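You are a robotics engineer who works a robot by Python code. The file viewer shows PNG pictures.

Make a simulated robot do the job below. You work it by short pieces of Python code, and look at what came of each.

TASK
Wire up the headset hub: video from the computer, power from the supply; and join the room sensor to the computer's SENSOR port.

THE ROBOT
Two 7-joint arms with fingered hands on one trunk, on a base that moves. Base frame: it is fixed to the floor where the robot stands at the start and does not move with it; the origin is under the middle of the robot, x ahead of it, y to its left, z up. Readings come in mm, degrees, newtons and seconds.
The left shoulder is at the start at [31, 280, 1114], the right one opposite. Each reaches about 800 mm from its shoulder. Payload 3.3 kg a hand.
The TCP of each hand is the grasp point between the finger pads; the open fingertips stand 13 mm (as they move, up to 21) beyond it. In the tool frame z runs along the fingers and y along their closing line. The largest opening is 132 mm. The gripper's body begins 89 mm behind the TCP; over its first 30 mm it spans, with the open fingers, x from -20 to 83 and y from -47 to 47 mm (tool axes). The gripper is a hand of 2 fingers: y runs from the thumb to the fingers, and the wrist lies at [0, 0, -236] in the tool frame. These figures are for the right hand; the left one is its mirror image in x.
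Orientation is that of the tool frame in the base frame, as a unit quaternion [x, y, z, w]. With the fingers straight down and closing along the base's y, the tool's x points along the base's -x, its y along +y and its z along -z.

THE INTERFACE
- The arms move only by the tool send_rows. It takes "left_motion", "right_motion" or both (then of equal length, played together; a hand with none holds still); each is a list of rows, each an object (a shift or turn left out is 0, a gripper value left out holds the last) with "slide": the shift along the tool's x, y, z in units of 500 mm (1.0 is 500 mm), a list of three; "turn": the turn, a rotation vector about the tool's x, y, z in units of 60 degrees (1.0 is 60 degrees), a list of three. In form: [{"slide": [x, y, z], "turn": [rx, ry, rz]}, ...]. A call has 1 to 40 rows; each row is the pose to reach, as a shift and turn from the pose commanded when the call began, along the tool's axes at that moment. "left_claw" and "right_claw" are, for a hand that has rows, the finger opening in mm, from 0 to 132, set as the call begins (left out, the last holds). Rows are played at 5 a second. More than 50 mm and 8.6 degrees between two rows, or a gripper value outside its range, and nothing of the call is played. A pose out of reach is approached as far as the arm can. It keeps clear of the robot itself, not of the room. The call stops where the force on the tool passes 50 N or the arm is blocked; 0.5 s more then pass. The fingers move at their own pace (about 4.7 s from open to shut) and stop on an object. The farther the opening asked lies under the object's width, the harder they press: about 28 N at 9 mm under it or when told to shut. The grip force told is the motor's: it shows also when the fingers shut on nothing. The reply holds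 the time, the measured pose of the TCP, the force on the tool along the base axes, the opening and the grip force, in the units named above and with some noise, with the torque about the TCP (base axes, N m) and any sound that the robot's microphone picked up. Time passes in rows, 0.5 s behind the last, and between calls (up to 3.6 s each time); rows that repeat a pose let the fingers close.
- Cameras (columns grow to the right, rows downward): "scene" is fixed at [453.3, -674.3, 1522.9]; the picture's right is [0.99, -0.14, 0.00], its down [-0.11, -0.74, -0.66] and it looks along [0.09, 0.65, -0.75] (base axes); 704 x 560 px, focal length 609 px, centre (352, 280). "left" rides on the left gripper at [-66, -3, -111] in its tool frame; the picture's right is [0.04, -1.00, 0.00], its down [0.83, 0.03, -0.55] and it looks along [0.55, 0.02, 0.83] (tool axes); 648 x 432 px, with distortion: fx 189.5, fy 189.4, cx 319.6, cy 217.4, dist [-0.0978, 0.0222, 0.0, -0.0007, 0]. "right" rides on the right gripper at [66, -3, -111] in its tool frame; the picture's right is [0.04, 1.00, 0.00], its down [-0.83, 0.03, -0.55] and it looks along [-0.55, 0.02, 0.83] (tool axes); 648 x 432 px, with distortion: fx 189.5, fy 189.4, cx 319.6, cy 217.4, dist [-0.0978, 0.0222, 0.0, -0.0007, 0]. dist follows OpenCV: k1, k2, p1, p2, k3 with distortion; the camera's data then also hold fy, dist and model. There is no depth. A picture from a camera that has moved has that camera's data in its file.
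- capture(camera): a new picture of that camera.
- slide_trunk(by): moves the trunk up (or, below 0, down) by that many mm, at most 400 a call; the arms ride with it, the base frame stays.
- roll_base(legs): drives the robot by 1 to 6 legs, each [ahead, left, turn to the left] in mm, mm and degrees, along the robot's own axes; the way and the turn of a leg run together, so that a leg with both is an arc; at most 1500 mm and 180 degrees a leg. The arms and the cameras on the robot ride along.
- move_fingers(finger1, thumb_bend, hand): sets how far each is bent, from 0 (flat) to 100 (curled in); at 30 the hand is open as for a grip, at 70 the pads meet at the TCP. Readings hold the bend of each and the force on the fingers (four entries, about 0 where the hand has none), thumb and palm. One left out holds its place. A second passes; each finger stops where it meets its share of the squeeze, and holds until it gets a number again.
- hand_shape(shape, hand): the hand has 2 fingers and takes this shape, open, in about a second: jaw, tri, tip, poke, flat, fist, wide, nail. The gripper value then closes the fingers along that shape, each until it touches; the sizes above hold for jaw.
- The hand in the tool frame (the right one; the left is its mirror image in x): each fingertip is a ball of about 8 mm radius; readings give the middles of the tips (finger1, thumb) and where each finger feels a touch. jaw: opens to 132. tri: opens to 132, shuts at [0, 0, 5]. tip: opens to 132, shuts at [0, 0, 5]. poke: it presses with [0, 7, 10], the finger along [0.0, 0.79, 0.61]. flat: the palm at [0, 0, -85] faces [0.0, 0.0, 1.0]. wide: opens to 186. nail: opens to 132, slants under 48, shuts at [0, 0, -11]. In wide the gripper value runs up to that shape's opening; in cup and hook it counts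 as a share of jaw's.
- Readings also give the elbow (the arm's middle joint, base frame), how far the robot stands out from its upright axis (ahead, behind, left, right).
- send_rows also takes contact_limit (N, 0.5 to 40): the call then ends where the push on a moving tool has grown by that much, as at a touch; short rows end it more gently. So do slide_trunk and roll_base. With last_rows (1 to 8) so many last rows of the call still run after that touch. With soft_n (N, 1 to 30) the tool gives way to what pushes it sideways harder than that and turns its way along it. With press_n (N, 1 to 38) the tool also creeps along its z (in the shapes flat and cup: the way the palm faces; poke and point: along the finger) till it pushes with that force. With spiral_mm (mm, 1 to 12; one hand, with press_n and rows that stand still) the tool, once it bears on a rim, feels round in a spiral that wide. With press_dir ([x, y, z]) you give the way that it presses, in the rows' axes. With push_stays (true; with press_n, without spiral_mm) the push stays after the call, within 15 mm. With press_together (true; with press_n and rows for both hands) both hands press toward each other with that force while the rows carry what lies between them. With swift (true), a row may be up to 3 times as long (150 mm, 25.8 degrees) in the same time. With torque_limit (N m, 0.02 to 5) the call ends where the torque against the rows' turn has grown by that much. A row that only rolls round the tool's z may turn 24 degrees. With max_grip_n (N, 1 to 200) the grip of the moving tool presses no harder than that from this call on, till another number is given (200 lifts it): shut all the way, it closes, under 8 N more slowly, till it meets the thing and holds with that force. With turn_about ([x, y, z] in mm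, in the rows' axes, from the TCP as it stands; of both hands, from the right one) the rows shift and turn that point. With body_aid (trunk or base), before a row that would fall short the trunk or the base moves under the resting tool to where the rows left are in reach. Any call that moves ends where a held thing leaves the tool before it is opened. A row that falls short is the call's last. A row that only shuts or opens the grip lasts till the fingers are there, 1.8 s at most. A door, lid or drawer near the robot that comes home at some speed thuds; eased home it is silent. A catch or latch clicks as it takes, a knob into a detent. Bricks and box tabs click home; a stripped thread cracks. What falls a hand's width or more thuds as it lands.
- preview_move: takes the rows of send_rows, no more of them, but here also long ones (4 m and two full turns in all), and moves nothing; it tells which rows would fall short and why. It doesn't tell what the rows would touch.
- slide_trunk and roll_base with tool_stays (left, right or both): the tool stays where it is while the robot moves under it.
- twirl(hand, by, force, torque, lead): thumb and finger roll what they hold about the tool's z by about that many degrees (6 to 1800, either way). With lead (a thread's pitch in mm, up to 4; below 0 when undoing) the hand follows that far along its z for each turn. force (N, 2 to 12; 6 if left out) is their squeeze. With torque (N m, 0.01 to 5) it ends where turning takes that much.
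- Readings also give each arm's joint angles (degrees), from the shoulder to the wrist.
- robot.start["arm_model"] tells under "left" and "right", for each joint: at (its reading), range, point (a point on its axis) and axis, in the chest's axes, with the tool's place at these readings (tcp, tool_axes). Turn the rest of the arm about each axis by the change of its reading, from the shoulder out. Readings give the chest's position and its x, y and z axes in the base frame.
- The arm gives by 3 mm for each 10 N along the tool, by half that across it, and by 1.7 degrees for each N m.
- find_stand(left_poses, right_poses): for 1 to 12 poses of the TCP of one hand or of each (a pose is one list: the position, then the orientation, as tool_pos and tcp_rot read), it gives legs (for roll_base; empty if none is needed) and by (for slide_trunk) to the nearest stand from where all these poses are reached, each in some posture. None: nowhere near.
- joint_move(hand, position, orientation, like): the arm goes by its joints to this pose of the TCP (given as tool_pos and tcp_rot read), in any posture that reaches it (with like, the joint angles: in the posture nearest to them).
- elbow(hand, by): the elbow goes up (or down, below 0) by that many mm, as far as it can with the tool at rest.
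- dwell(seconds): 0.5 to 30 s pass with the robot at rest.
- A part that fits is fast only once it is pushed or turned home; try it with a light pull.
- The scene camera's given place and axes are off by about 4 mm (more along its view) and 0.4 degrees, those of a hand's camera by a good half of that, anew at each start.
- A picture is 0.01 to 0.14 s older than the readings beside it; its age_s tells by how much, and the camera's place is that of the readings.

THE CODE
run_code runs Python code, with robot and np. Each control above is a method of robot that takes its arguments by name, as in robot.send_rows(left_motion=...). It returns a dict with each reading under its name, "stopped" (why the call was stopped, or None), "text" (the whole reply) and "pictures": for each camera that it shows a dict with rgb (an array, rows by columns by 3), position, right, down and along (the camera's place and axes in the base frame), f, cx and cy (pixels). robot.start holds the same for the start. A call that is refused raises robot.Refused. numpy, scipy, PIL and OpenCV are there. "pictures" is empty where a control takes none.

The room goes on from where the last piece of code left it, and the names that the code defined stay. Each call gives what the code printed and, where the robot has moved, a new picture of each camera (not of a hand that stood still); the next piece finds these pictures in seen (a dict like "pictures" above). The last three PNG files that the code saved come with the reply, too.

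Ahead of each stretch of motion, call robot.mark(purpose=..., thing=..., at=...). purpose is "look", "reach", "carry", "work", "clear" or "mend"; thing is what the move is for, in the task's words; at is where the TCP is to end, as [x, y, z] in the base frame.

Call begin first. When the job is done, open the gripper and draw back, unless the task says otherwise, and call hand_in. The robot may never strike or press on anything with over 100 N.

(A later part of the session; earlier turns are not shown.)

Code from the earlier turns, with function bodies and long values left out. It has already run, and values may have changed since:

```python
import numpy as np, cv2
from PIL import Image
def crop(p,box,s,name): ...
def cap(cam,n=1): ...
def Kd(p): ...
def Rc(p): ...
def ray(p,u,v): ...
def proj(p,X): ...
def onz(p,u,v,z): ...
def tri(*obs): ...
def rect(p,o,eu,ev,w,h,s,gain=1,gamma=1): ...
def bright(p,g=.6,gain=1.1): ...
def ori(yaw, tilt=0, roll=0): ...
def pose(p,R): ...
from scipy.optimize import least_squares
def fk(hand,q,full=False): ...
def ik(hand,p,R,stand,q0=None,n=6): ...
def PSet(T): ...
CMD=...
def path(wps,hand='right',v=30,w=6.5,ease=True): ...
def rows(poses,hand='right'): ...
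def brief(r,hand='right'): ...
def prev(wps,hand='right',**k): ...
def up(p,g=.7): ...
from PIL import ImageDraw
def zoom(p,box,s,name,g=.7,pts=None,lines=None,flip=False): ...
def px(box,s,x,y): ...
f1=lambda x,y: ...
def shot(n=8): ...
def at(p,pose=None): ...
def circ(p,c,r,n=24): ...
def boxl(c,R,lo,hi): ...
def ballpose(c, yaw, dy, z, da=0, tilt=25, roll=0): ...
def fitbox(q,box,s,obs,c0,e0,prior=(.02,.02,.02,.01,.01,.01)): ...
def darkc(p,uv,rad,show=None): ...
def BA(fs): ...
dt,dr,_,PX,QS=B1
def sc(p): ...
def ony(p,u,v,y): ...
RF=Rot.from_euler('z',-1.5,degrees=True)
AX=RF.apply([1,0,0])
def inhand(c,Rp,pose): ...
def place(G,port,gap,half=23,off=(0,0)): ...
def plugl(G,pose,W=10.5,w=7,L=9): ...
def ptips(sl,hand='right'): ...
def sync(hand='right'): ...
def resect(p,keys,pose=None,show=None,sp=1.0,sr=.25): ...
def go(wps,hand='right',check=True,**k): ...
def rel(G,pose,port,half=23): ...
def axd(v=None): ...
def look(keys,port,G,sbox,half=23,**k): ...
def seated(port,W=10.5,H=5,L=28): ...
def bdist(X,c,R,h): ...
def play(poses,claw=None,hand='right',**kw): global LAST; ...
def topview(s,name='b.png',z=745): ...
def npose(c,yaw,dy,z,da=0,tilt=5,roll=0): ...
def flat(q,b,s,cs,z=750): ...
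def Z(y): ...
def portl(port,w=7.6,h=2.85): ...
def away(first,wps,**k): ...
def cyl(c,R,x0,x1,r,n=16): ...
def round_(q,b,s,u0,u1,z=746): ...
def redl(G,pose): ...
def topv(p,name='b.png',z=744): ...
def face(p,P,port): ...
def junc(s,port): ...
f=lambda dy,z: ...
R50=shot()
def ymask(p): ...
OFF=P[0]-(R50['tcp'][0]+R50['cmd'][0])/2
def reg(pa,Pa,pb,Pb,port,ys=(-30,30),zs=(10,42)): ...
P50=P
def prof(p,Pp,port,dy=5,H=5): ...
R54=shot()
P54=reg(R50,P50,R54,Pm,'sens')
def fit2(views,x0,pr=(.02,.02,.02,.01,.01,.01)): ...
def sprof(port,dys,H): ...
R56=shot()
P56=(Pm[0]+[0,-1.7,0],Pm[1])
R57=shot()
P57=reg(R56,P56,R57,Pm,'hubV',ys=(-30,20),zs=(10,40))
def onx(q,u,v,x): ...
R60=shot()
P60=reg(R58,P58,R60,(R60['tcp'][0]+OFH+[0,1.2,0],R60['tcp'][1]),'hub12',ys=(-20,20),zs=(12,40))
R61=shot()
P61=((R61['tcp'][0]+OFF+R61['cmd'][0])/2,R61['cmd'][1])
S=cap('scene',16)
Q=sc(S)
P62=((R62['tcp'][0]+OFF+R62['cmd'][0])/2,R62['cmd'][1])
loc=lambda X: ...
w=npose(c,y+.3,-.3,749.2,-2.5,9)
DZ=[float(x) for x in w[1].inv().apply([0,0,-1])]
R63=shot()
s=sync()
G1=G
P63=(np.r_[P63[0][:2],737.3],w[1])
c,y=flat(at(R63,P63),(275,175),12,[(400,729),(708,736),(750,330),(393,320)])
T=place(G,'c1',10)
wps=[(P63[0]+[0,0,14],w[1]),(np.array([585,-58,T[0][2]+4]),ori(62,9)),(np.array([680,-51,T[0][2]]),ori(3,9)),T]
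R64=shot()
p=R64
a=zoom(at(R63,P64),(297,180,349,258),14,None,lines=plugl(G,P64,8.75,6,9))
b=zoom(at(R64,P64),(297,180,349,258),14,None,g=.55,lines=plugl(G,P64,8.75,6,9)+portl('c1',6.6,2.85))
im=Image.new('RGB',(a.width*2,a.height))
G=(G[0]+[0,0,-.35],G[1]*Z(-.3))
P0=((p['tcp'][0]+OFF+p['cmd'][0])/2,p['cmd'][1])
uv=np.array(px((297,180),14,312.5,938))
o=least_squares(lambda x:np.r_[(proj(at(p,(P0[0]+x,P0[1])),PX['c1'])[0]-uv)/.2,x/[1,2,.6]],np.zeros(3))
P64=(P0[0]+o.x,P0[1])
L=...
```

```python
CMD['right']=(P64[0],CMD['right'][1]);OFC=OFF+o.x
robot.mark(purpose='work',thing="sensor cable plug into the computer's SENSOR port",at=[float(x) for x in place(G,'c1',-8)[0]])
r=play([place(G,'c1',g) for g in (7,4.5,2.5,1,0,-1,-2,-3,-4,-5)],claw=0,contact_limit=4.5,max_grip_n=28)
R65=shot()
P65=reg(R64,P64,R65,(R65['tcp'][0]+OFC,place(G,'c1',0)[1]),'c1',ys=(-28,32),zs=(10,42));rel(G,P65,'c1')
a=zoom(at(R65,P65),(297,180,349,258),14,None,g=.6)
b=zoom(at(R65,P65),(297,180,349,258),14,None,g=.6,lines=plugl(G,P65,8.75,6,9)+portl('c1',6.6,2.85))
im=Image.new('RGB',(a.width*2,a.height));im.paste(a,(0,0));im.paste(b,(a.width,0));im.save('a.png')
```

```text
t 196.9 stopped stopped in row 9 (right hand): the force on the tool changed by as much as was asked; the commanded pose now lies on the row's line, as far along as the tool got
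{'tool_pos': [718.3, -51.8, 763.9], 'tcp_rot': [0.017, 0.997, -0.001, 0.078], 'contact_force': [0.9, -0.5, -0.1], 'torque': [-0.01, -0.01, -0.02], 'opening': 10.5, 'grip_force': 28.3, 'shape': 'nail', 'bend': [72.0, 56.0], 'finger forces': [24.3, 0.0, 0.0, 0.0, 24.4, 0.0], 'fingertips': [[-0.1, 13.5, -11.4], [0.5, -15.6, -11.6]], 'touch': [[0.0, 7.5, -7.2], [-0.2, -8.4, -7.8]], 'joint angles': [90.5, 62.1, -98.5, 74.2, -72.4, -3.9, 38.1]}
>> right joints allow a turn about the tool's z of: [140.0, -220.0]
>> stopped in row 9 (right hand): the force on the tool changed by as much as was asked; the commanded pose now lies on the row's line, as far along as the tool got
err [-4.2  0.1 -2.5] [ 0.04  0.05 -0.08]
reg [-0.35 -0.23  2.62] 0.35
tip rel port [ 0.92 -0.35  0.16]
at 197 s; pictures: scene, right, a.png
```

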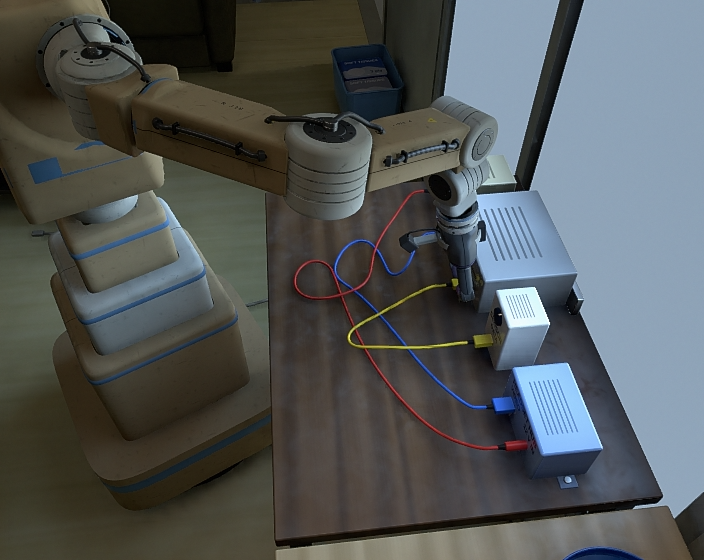

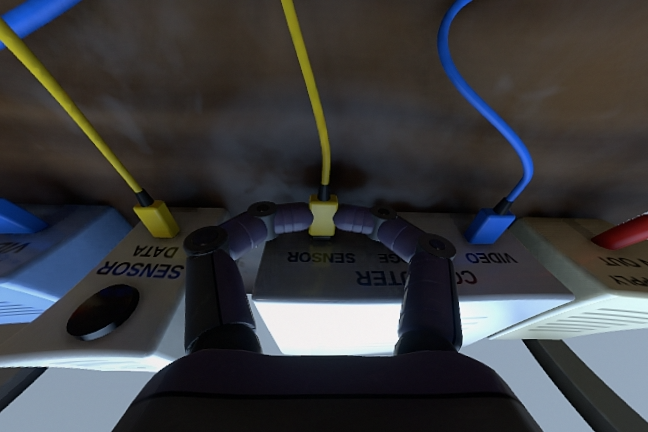

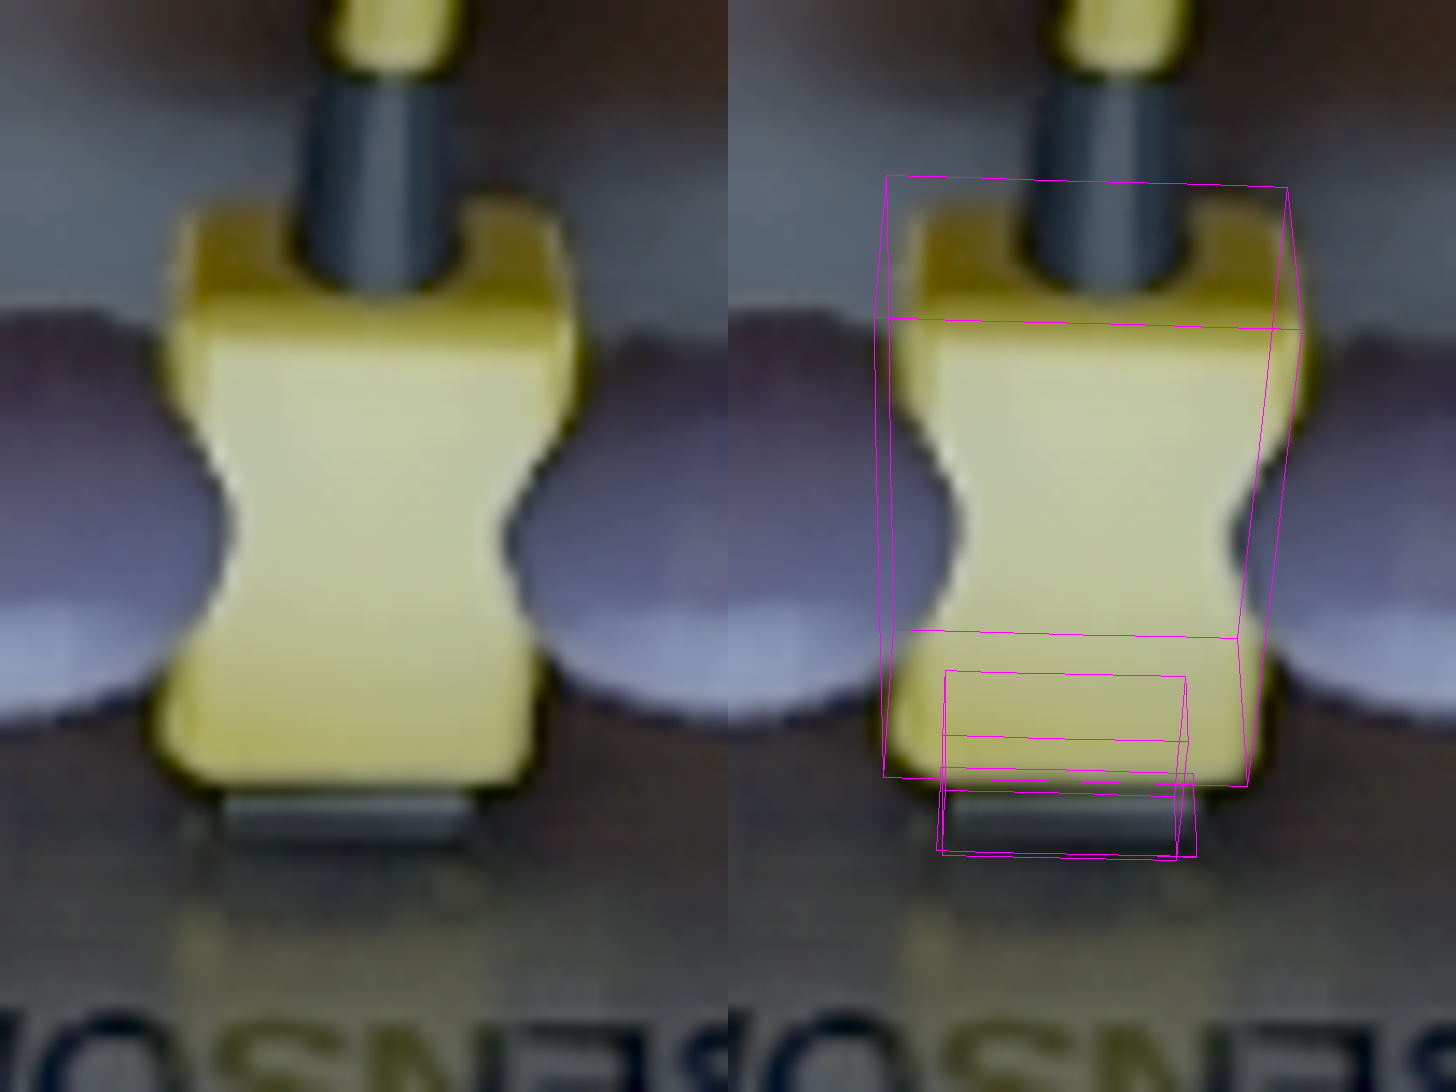

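```python
r=go([],hold=9,press_n=18,press_dir=axd())
R66=shot()
P66=reg(R64,P64,R66,(P65[0]+AX*7,R66['tcp'][1]),'c1',ys=(-28,32),zs=(12,42));rel(G,P66,'c1');print(R66['tcp'][0]+OFC-P66[0])
_=prof(R66,P66,'c1')
zoom(at(R66,P66),(275,175,370,285),10,'a.png',g=.55,lines=seated('c1',8.75))
```

```text
t 199.2 stopped None
{'tool_pos': [727.9, -52.4, 764.8], 'tcp_rot': [0.015, 0.997, -0.002, 0.074], 'contact_force': [-14.0, 2.2, 1.3], 'mean force': [-12.39, 0.67, 1.62], 'torque': [0.01, -0.1, 0.09], 'opening': 10.8, 'grip_force': 28.1, 'shape': 'nail', 'bend': [72.0, 56.0], 'finger forces': [25.9, 0.0, 0.0, 0.0, 24.6, 0.0], 'fingertips': [[-0.1, 13.5, -11.4], [0.5, -15.6, -11.6]], 'touch': [[-0.5, 8.4, -7.7], [1.2, -8.2, -8.9]], 'joint angles': [90.5, 59.8, -98.9, 68.9, -72.2, -2.4, 35.1]}
>> right joints allow a turn about the tool's z of: [140.0, -220.0]
>> heard: snap
err [ 9.6 -0.6  0.9] [-0.12  0.46  0.22]
reg [ 0.15 -0.17 -0.05] 0.42
tip rel port [ 8.15 -0.44 -0.1 ]
[ 2.81 -0.01 -1.67]
rear -28.5 front -1.5
at 199 s; pictures: scene, right, a.png
```

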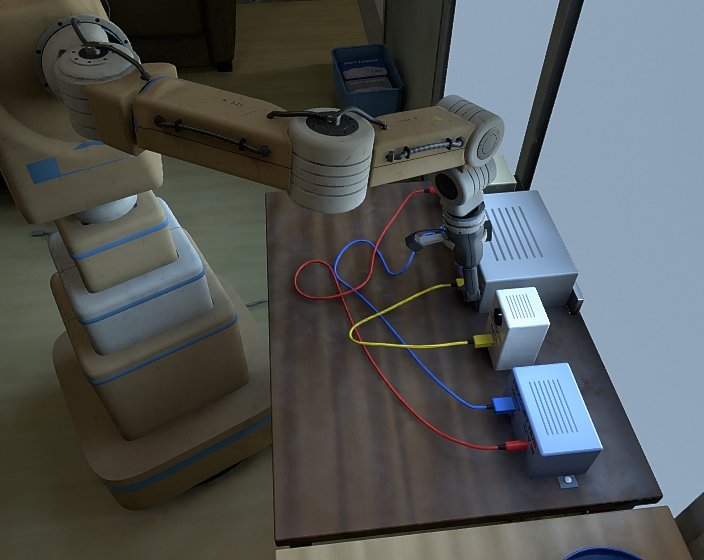

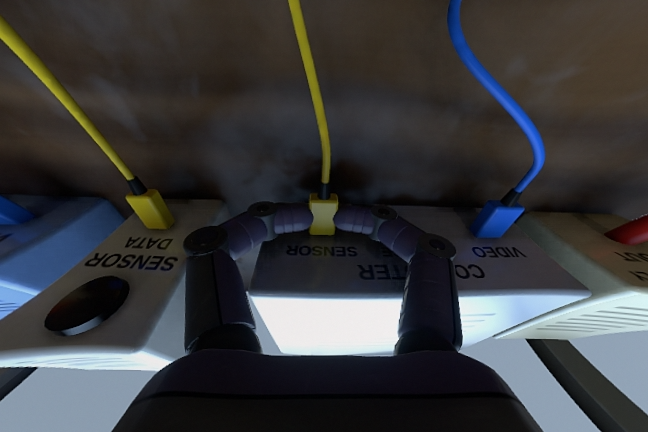

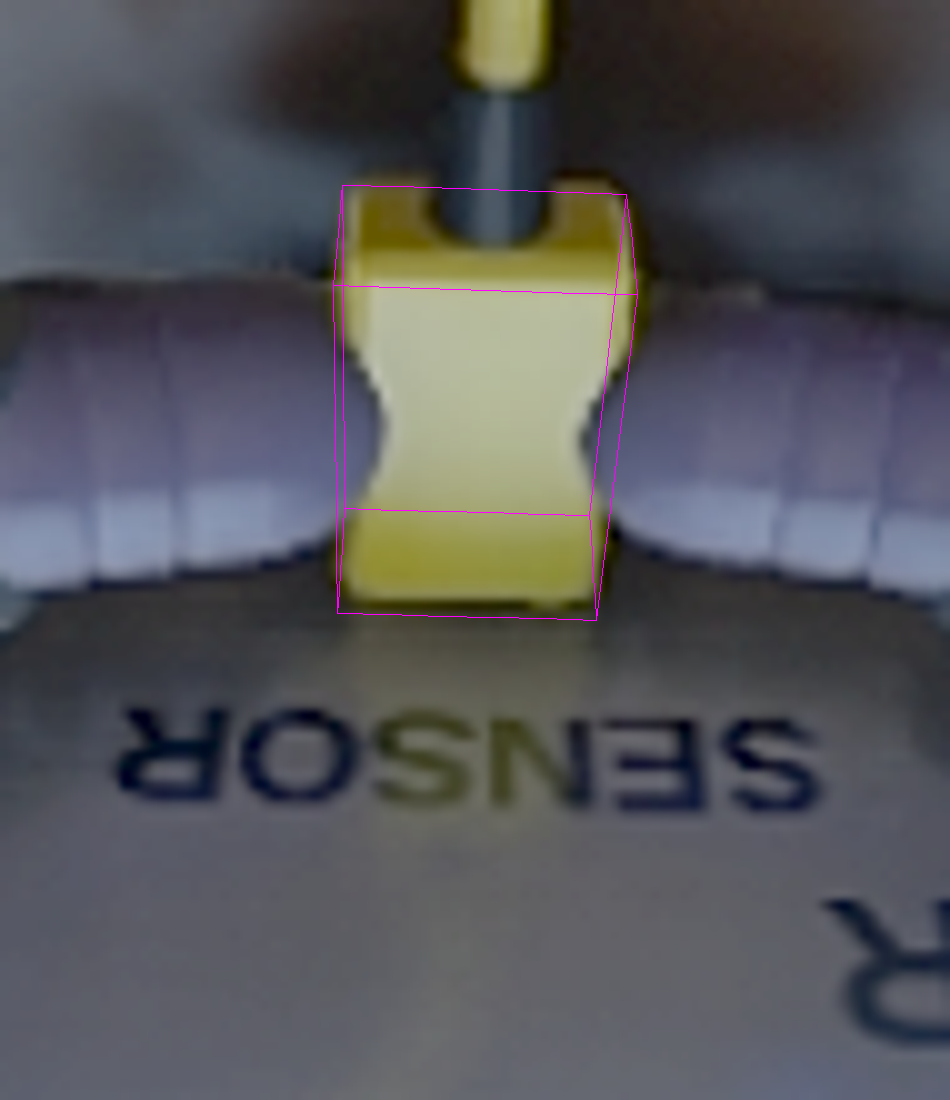

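```python
r=go([],hold=5,press_n=2.5,press_dir=axd(-AX))
R67=shot();P67=reg(R66,P66,R67,(P66[0]-AX*2,R67['tcp'][1]),'c1',ys=(-28,32),zs=(12,42));_=prof(R67,P67,'c1')
r=go([],hold=5,press_n=14,press_dir=axd())
R68=shot();P68=reg(R66,P66,R68,(P66[0],R68['tcp'][1]),'c1',ys=(-28,32),zs=(12,42));_=prof(R68,P68,'c1')
s=sync()
# gap of the blue plug at the computer, against the same label on the hub
def face2(p,Pp,port):return rect(at(p,Pp),PX[port]+RF.apply([0,25,32]),RF.apply([0,-1,0]),(0,0,-1),50,42,9,1.2,.5)
Image.fromarray(np.hstack([face2(R66,P66,'c1'),face2(R67,P67,'c1'),face2(R68,P68,'c1')])).save('a.png')
Image.fromarray(np.hstack([face2(R56,P56,'hubV'),face2(R57,P57,'hubV'),face2(R68,P68,'c3')])).resize((2025,567),Image.BICUBIC).save('b.png')
```

```text
t 200.5 stopped None
{'tool_pos': [725.3, -51.9, 766.0], 'tcp_rot': [0.017, 0.997, -0.001, 0.077], 'contact_force': [4.7, -0.1, 1.1], 'mean force': [1.94, -0.26, 1.19], 'torque': [0.02, -0.01, 0.02], 'opening': 10.4, 'grip_force': 27.8, 'shape': 'nail', 'bend': [72.0, 56.0], 'finger forces': [25.0, 0.0, 0.1, 0.1, 24.9, 0.0], 'fingertips': [[-0.1, 13.5, -11.4], [0.5, -15.6, -11.6]], 'touch': [[-0.5, 8.0, -7.4], [-0.1, -9.3, -8.4]], 'joint angles': [90.5, 61.2, -98.3, 71.9, -72.3, -3.5, 36.7]}
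>> right joints allow a turn about the tool's z of: [140.0, -220.0]
err [-2.6  0.5  1.2] [ 0.13 -0.34 -0.22]
reg [0.74 0.16 0.76] 0.3
rear -28.0 front -1.25
t 201.7 stopped None
{'tool_pos': [726.9, -51.9, 766.5], 'tcp_rot': [0.014, 0.997, -0.003, 0.074], 'contact_force': [-15.6, 1.1, 2.3], 'mean force': [-10.93, 1.52, 0.87], 'torque': [-0.03, -0.13, 0.07], 'opening': 10.5, 'grip_force': 28.1, 'shape': 'nail', 'bend': [72.0, 56.0], 'finger forces': [26.3, 0.0, 0.0, 0.0, 25.2, 0.0], 'fingertips': [[-0.1, 13.5, -11.4], [0.5, -15.6, -11.6]], 'touch': [[-0.5, 7.7, -6.8], [1.0, -8.2, -7.9]], 'joint angles': [90.4, 59.6, -98.7, 68.5, -72.4, -2.3, 34.8]}
>> right joints allow a turn about the tool's z of: [140.0, -220.0]
err [1.6 0.  0.5] [-0.25  0.35  0.32]
reg [ 0.26 -0.22  0.51] 0.22
rear -27.5 front -1.0
sync 15 res 0.57 vs measured [ 5.36  0.16 -1.03] [ 0.14 -0.42 -0.1 ]
at 202 s; pictures: scene, a.png
```

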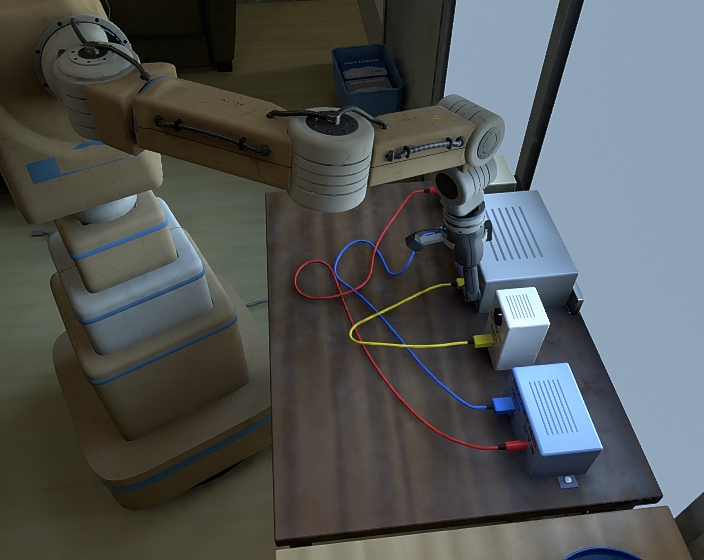

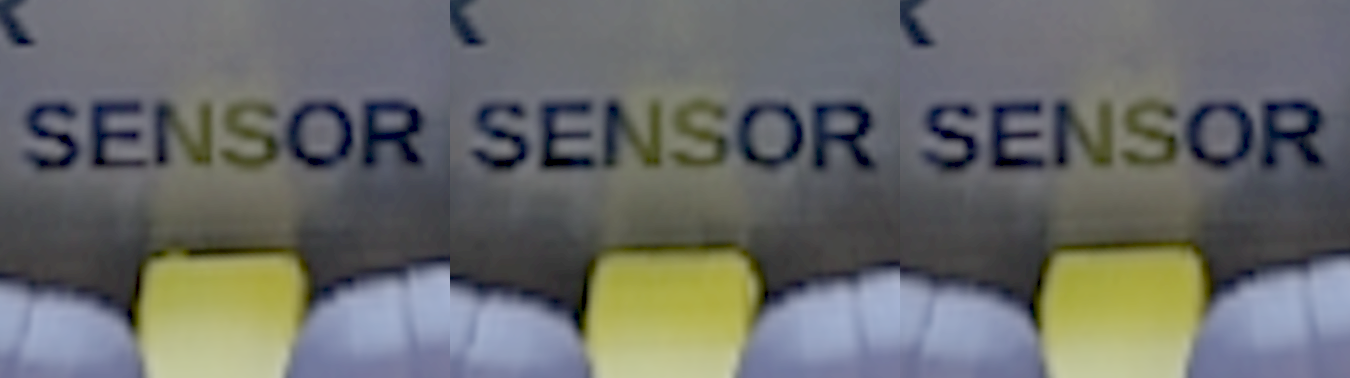

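```python
R68=shot(24)
ims=[]
for pp,PP,k in((R56,P56,'hubV'),(R57,P57,'hubV'),(R68,P68,'c3'),(R64,P64,'c3'),(R54,P54,'hubV'),(R60,P60,'hubV')):
    im=Image.fromarray(face2(pp,PP,k)).resize((600,504),Image.BICUBIC);d=ImageDraw.Draw(im);cam=at(pp,PP)['position']
    for g,col in((0,(0,255,0)),):
        pts=[]
        for yy,zz in((-10.5,-5),(10.5,-5),(10.5,5),(-10.5,5),(-10.5,-5)): pts.append(((25-yy)*12,(32-zz)*12))
        d.line(pts,fill=col)
    d.line([(300,0),(300,504)],fill=(255,0,255));d.line([(0,180),(600,180)],fill=(255,0,255))
    ims.append(np.array(im))
Image.fromarray(np.vstack([np.hstack(ims[:3]),np.hstack(ims[3:])])).save('b.png')
```

```text
at 202 s; pictures: b.png
```

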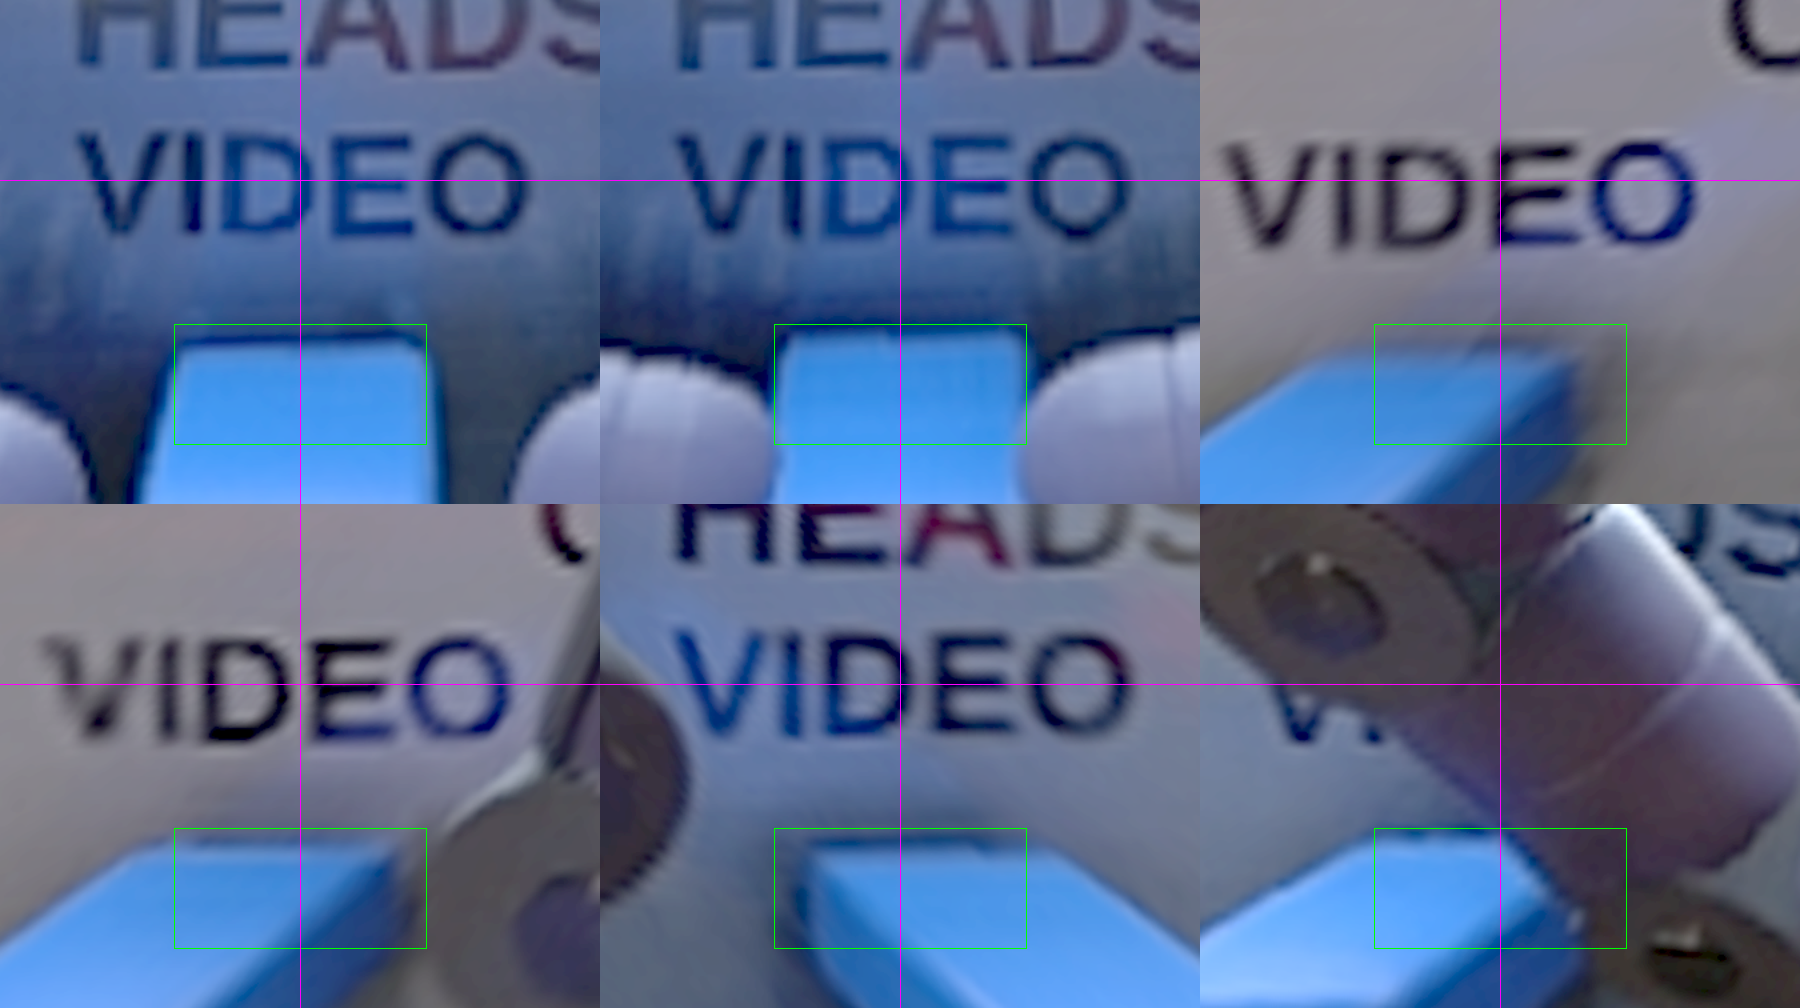

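```python
CMD['right']=(s[0],s[1])
R0=s[1];t0=s[0]-AX*5.8
first=[(t0,R0),(t0-AX*.2,R0),(t0-AX*.6+[0,0,.7],R0),(t0-AX*2+[0,0,6],R0),(t0-AX*6+[0,0,17],R0)]
rest=[(t0-AX*a+[0,0,h],R0) for a,h in((15,35),(30,60),(52,88),(78,115),(105,138),(128,155),(143,165),(150,170))]
robot.mark(purpose='clear',thing='sensor cable plug',at=[float(x) for x in rest[-1][0]])
r=play(first+rest,claw=60)
R69=shot(16);P69=((R69['tcp'][0]+R69['cmd'][0])/2+OFC,R69['cmd'][1])
zoom(at(R69,P69),(100,90,500,290),4.5,'a.png',g=.55)
S=cap('scene',16);Q=sc(S);zoom(Q,(260,140,660,520),3.5,'b.png');zoom(Q,(440,265,545,465),7,'c.png')
```

```text
Traceback (most recent call last):
  File "code105", line 6, in <module>
    r=play(first+rest,claw=60)
  File "code35", line 14, in play
    if 'every row' not in t: raise RuntimeError(t)
                             ^^^^^^^^^^^^^^^^^^^^^
RuntimeError: right hand would fall short: row 12, 13 (row 12: joint 3, 5 at its end (1 is at the shoulder); short by 19.0 mm and 0.0 degrees; another posture of the arm reaches the last pose; with body_aid the robot looks for a place from which the rows are in reach)
right fingertips at the last pose, as now bent (base frame): [[575.0, -34.0, 946.0], [574.0, -62.0, 947.0]]
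at 202 s; pictures: scene
```

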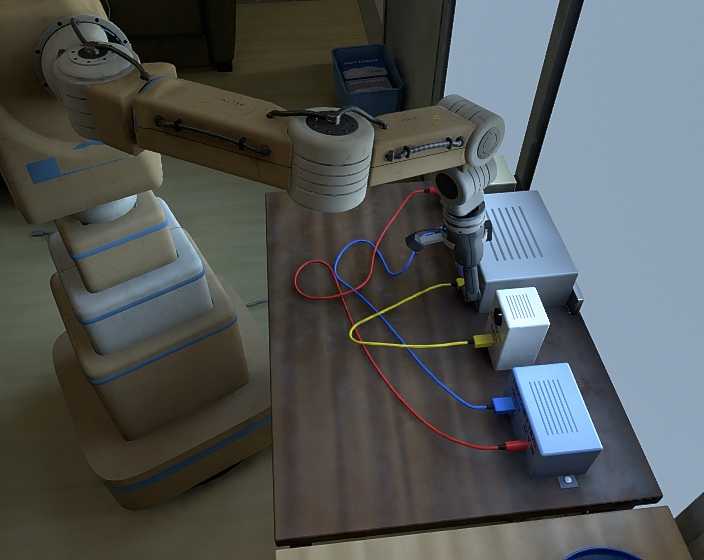

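```python
rest=[(t0-AX*a+[0,0,h],ori(-1.5,tl)) for a,h,tl in((15,35,10),(30,60,12),(52,86,15),(78,110,18),(102,128,21),(120,139,23),(128,143,24))]
robot.mark(purpose='clear',thing='sensor cable plug',at=[float(x) for x in rest[-1][0]])
r=play(first+rest,claw=60)
R69=shot(16);P69=((R69['tcp'][0]+R69['cmd'][0])/2+OFC,R69['cmd'][1])
zoom(at(R69,P69),(100,90,500,290),4.5,'a.png',g=.55)
S=cap('scene',16);Q=sc(S);zoom(Q,(260,140,660,520),3.5,'b.png');zoom(Q,(440,265,545,465),7,'c.png')
```

```text
Traceback (most recent call last):
  File "code106", line 3, in <module>
    r=play(first+rest,claw=60)
  File "code35", line 14, in play
    if 'every row' not in t: raise RuntimeError(t)
                             ^^^^^^^^^^^^^^^^^^^^^
RuntimeError: right hand would fall short: row 11, 12 (row 11: joint 3, 5 at its end (1 is at the shoulder); short by 9.0 mm and 1.0 degrees; another posture of the arm reaches the last pose; with body_aid the robot looks for a place from which the rows are in reach)
right fingertips at the last pose, as now bent (base frame): [[594.0, -35.0, 919.0], [593.0, -63.0, 920.0]]
at 202 s; pictures: scene
```

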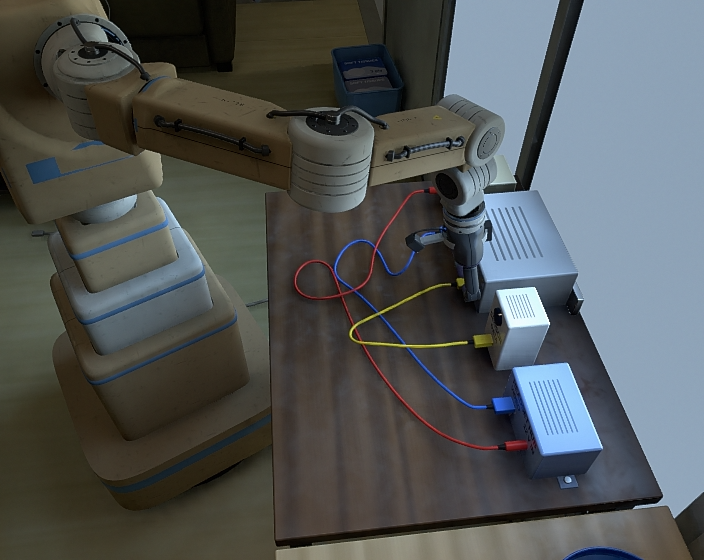

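```python
rest=[(t0-AX*a+[0,0,h],R0) for a,h in((15,35),(30,60),(52,88),(76,113),(95,130),(104,137))]
robot.mark(purpose='clear',thing='sensor cable plug',at=[float(x) for x in rest[-1][0]])
r=play(first+rest,claw=60)
R69=shot(16);P69=((R69['tcp'][0]+R69['cmd'][0])/2+OFC,R69['cmd'][1])
zoom(at(R69,P69),(100,90,500,290),4.5,'a.png',g=.55)
S=cap('scene',16);Q=sc(S);zoom(Q,(260,140,660,520),3.5,'b.png');zoom(Q,(440,265,545,465),7,'c.png')
```

```text
t 205.1 stopped None
{'tool_pos': [624.2, -49.6, 903.9], 'tcp_rot': [0.015, 0.997, -0.002, 0.077], 'contact_force': [-0.2, -0.7, 0.7], 'torque': [-0.01, -0.01, -0.01], 'opening': 60.3, 'grip_force': 0.0, 'shape': 'nail', 'bend': [53.0, 40.0], 'finger forces': [0.0, 0.1, 0.0, 0.0, 0.0, 0.0], 'fingertips': [[0.1, 37.2, -1.2], [0.5, -39.2, -3.2]], 'joint angles': [147.4, 69.8, -137.4, 112.2, -84.3, 9.1, 62.0]}
>> right joints allow a turn about the tool's z of: [110.0, -230.0]
err [ 1.7 -0.7  1.4] [-0.02  0.07 -0.  ]
at 205 s; pictures: scene, right, a.png, b.png, c.png
```

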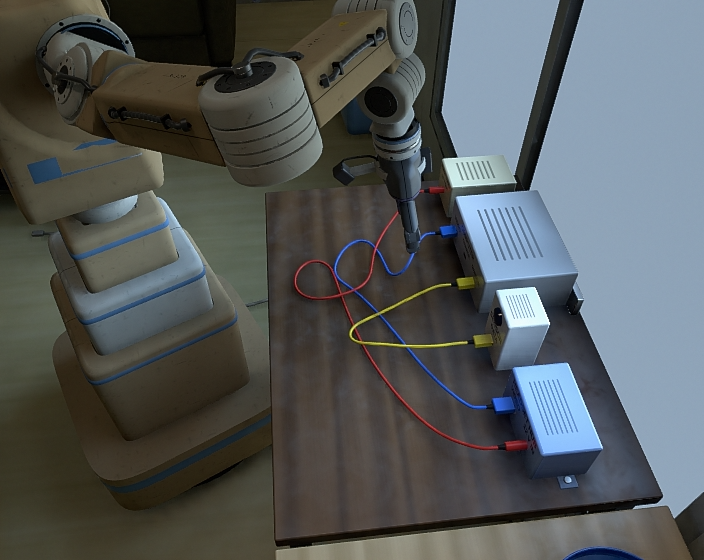

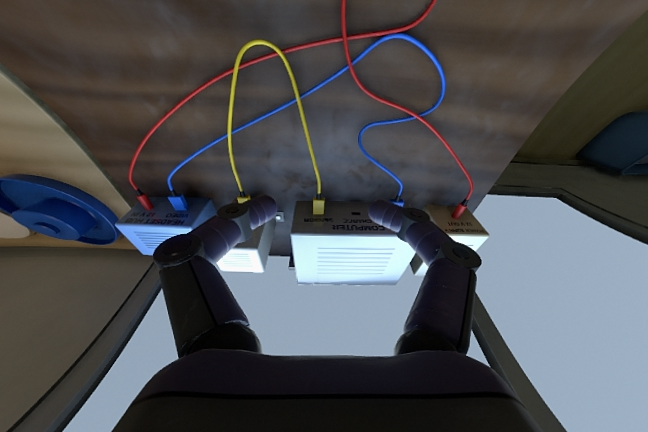

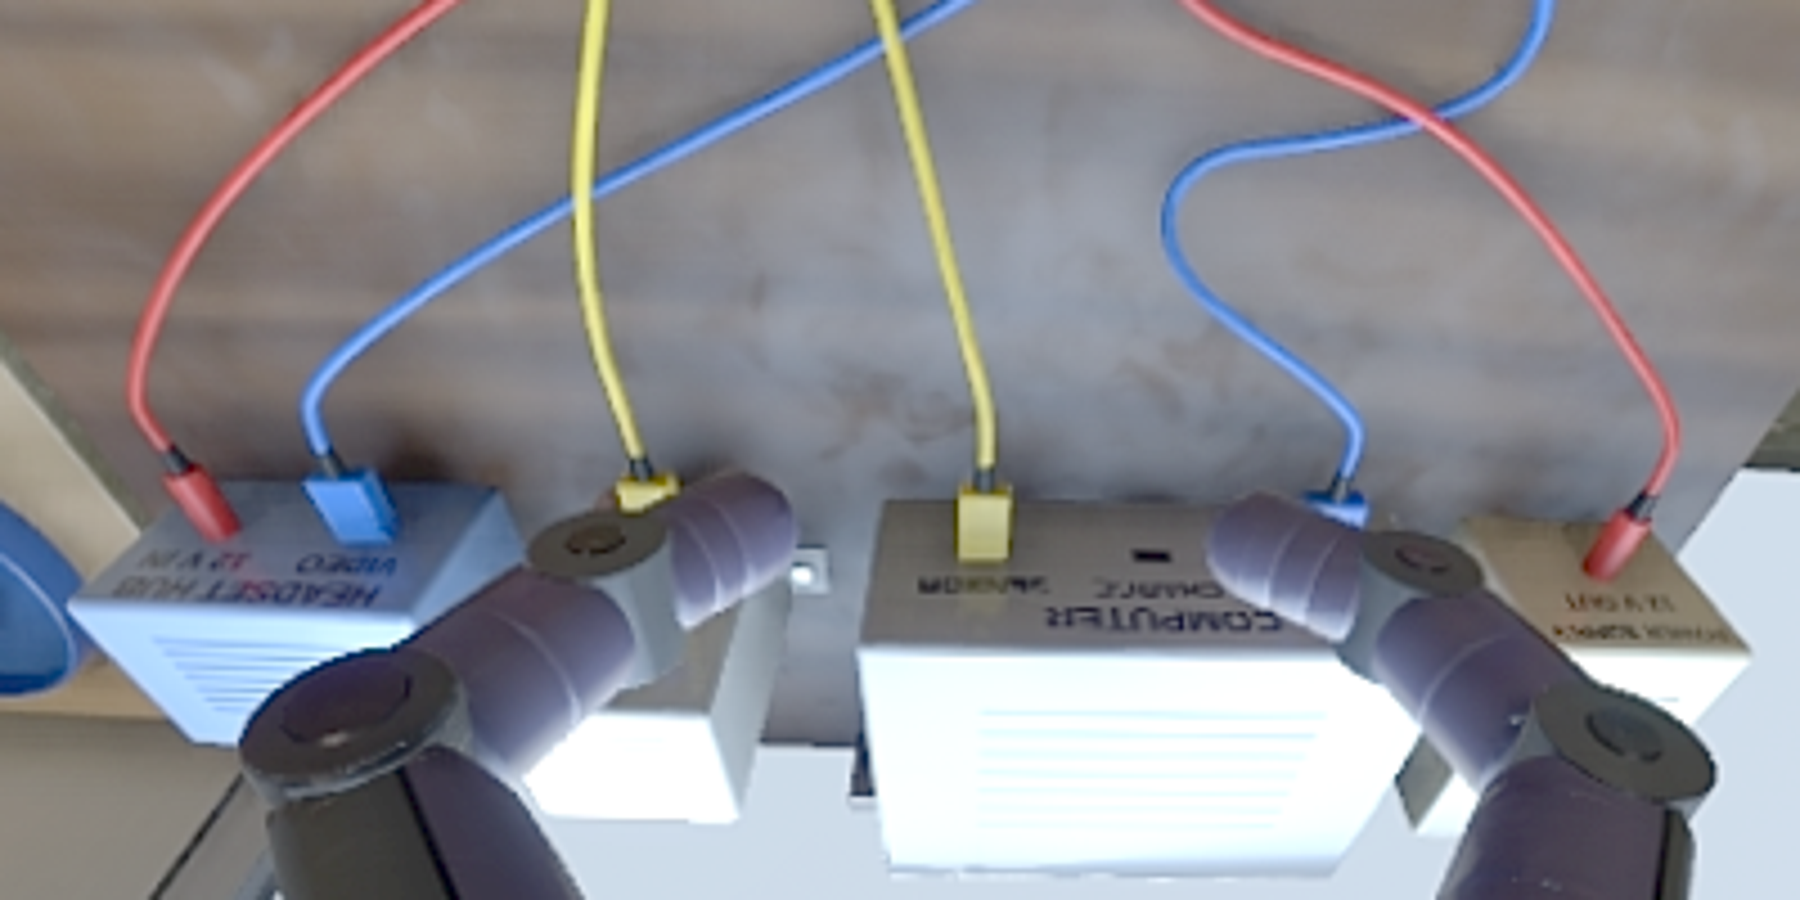

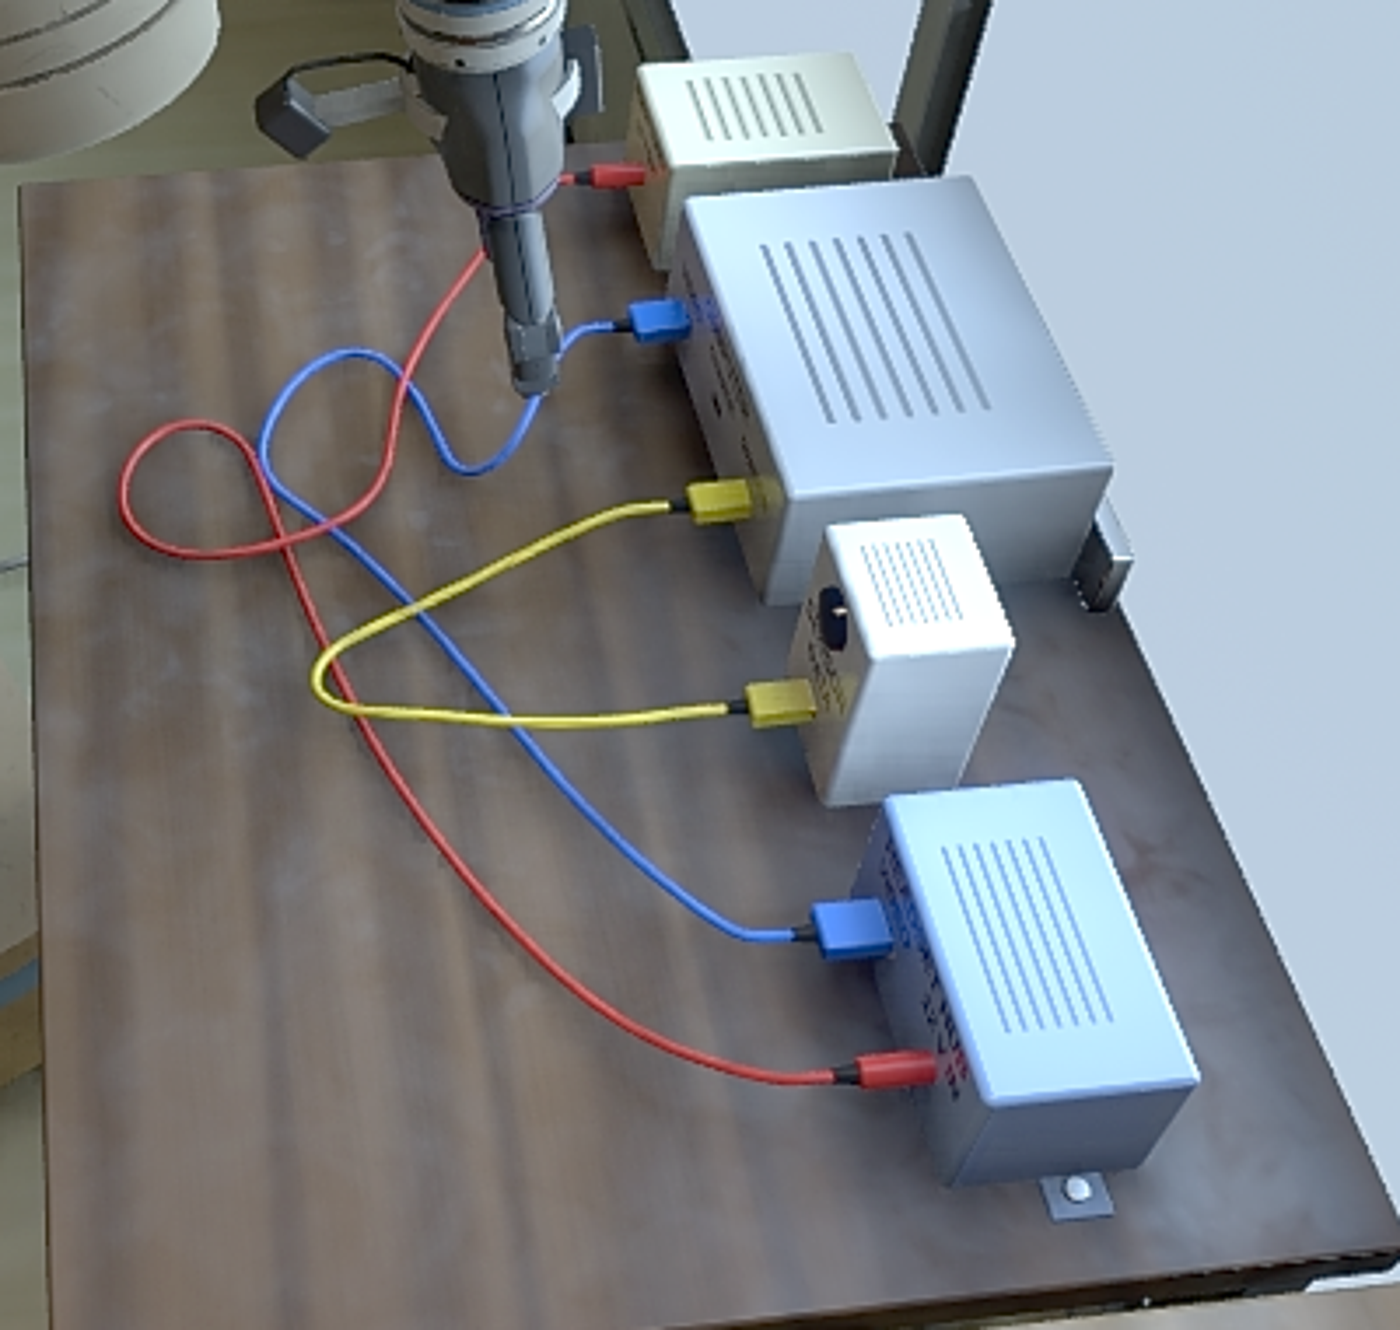

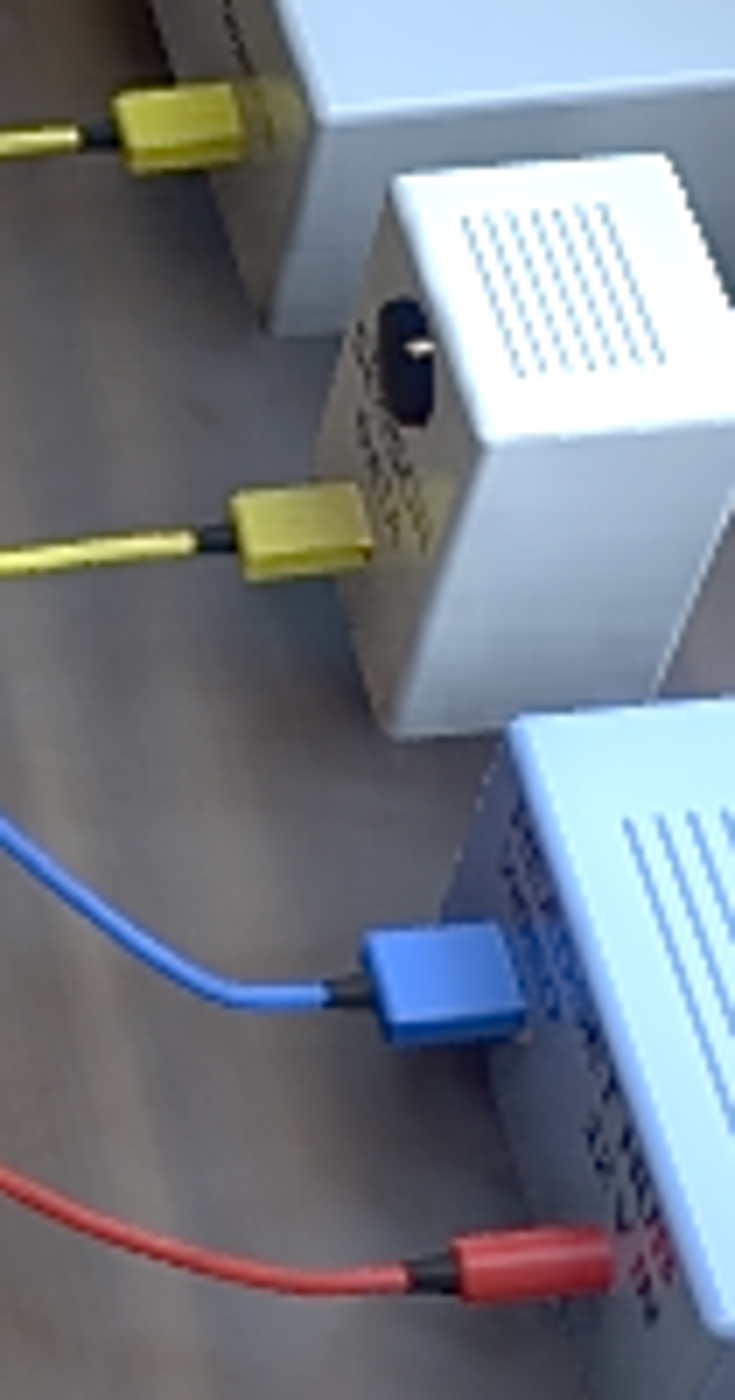

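Request:
hand_in()

```text
Handed in.
```

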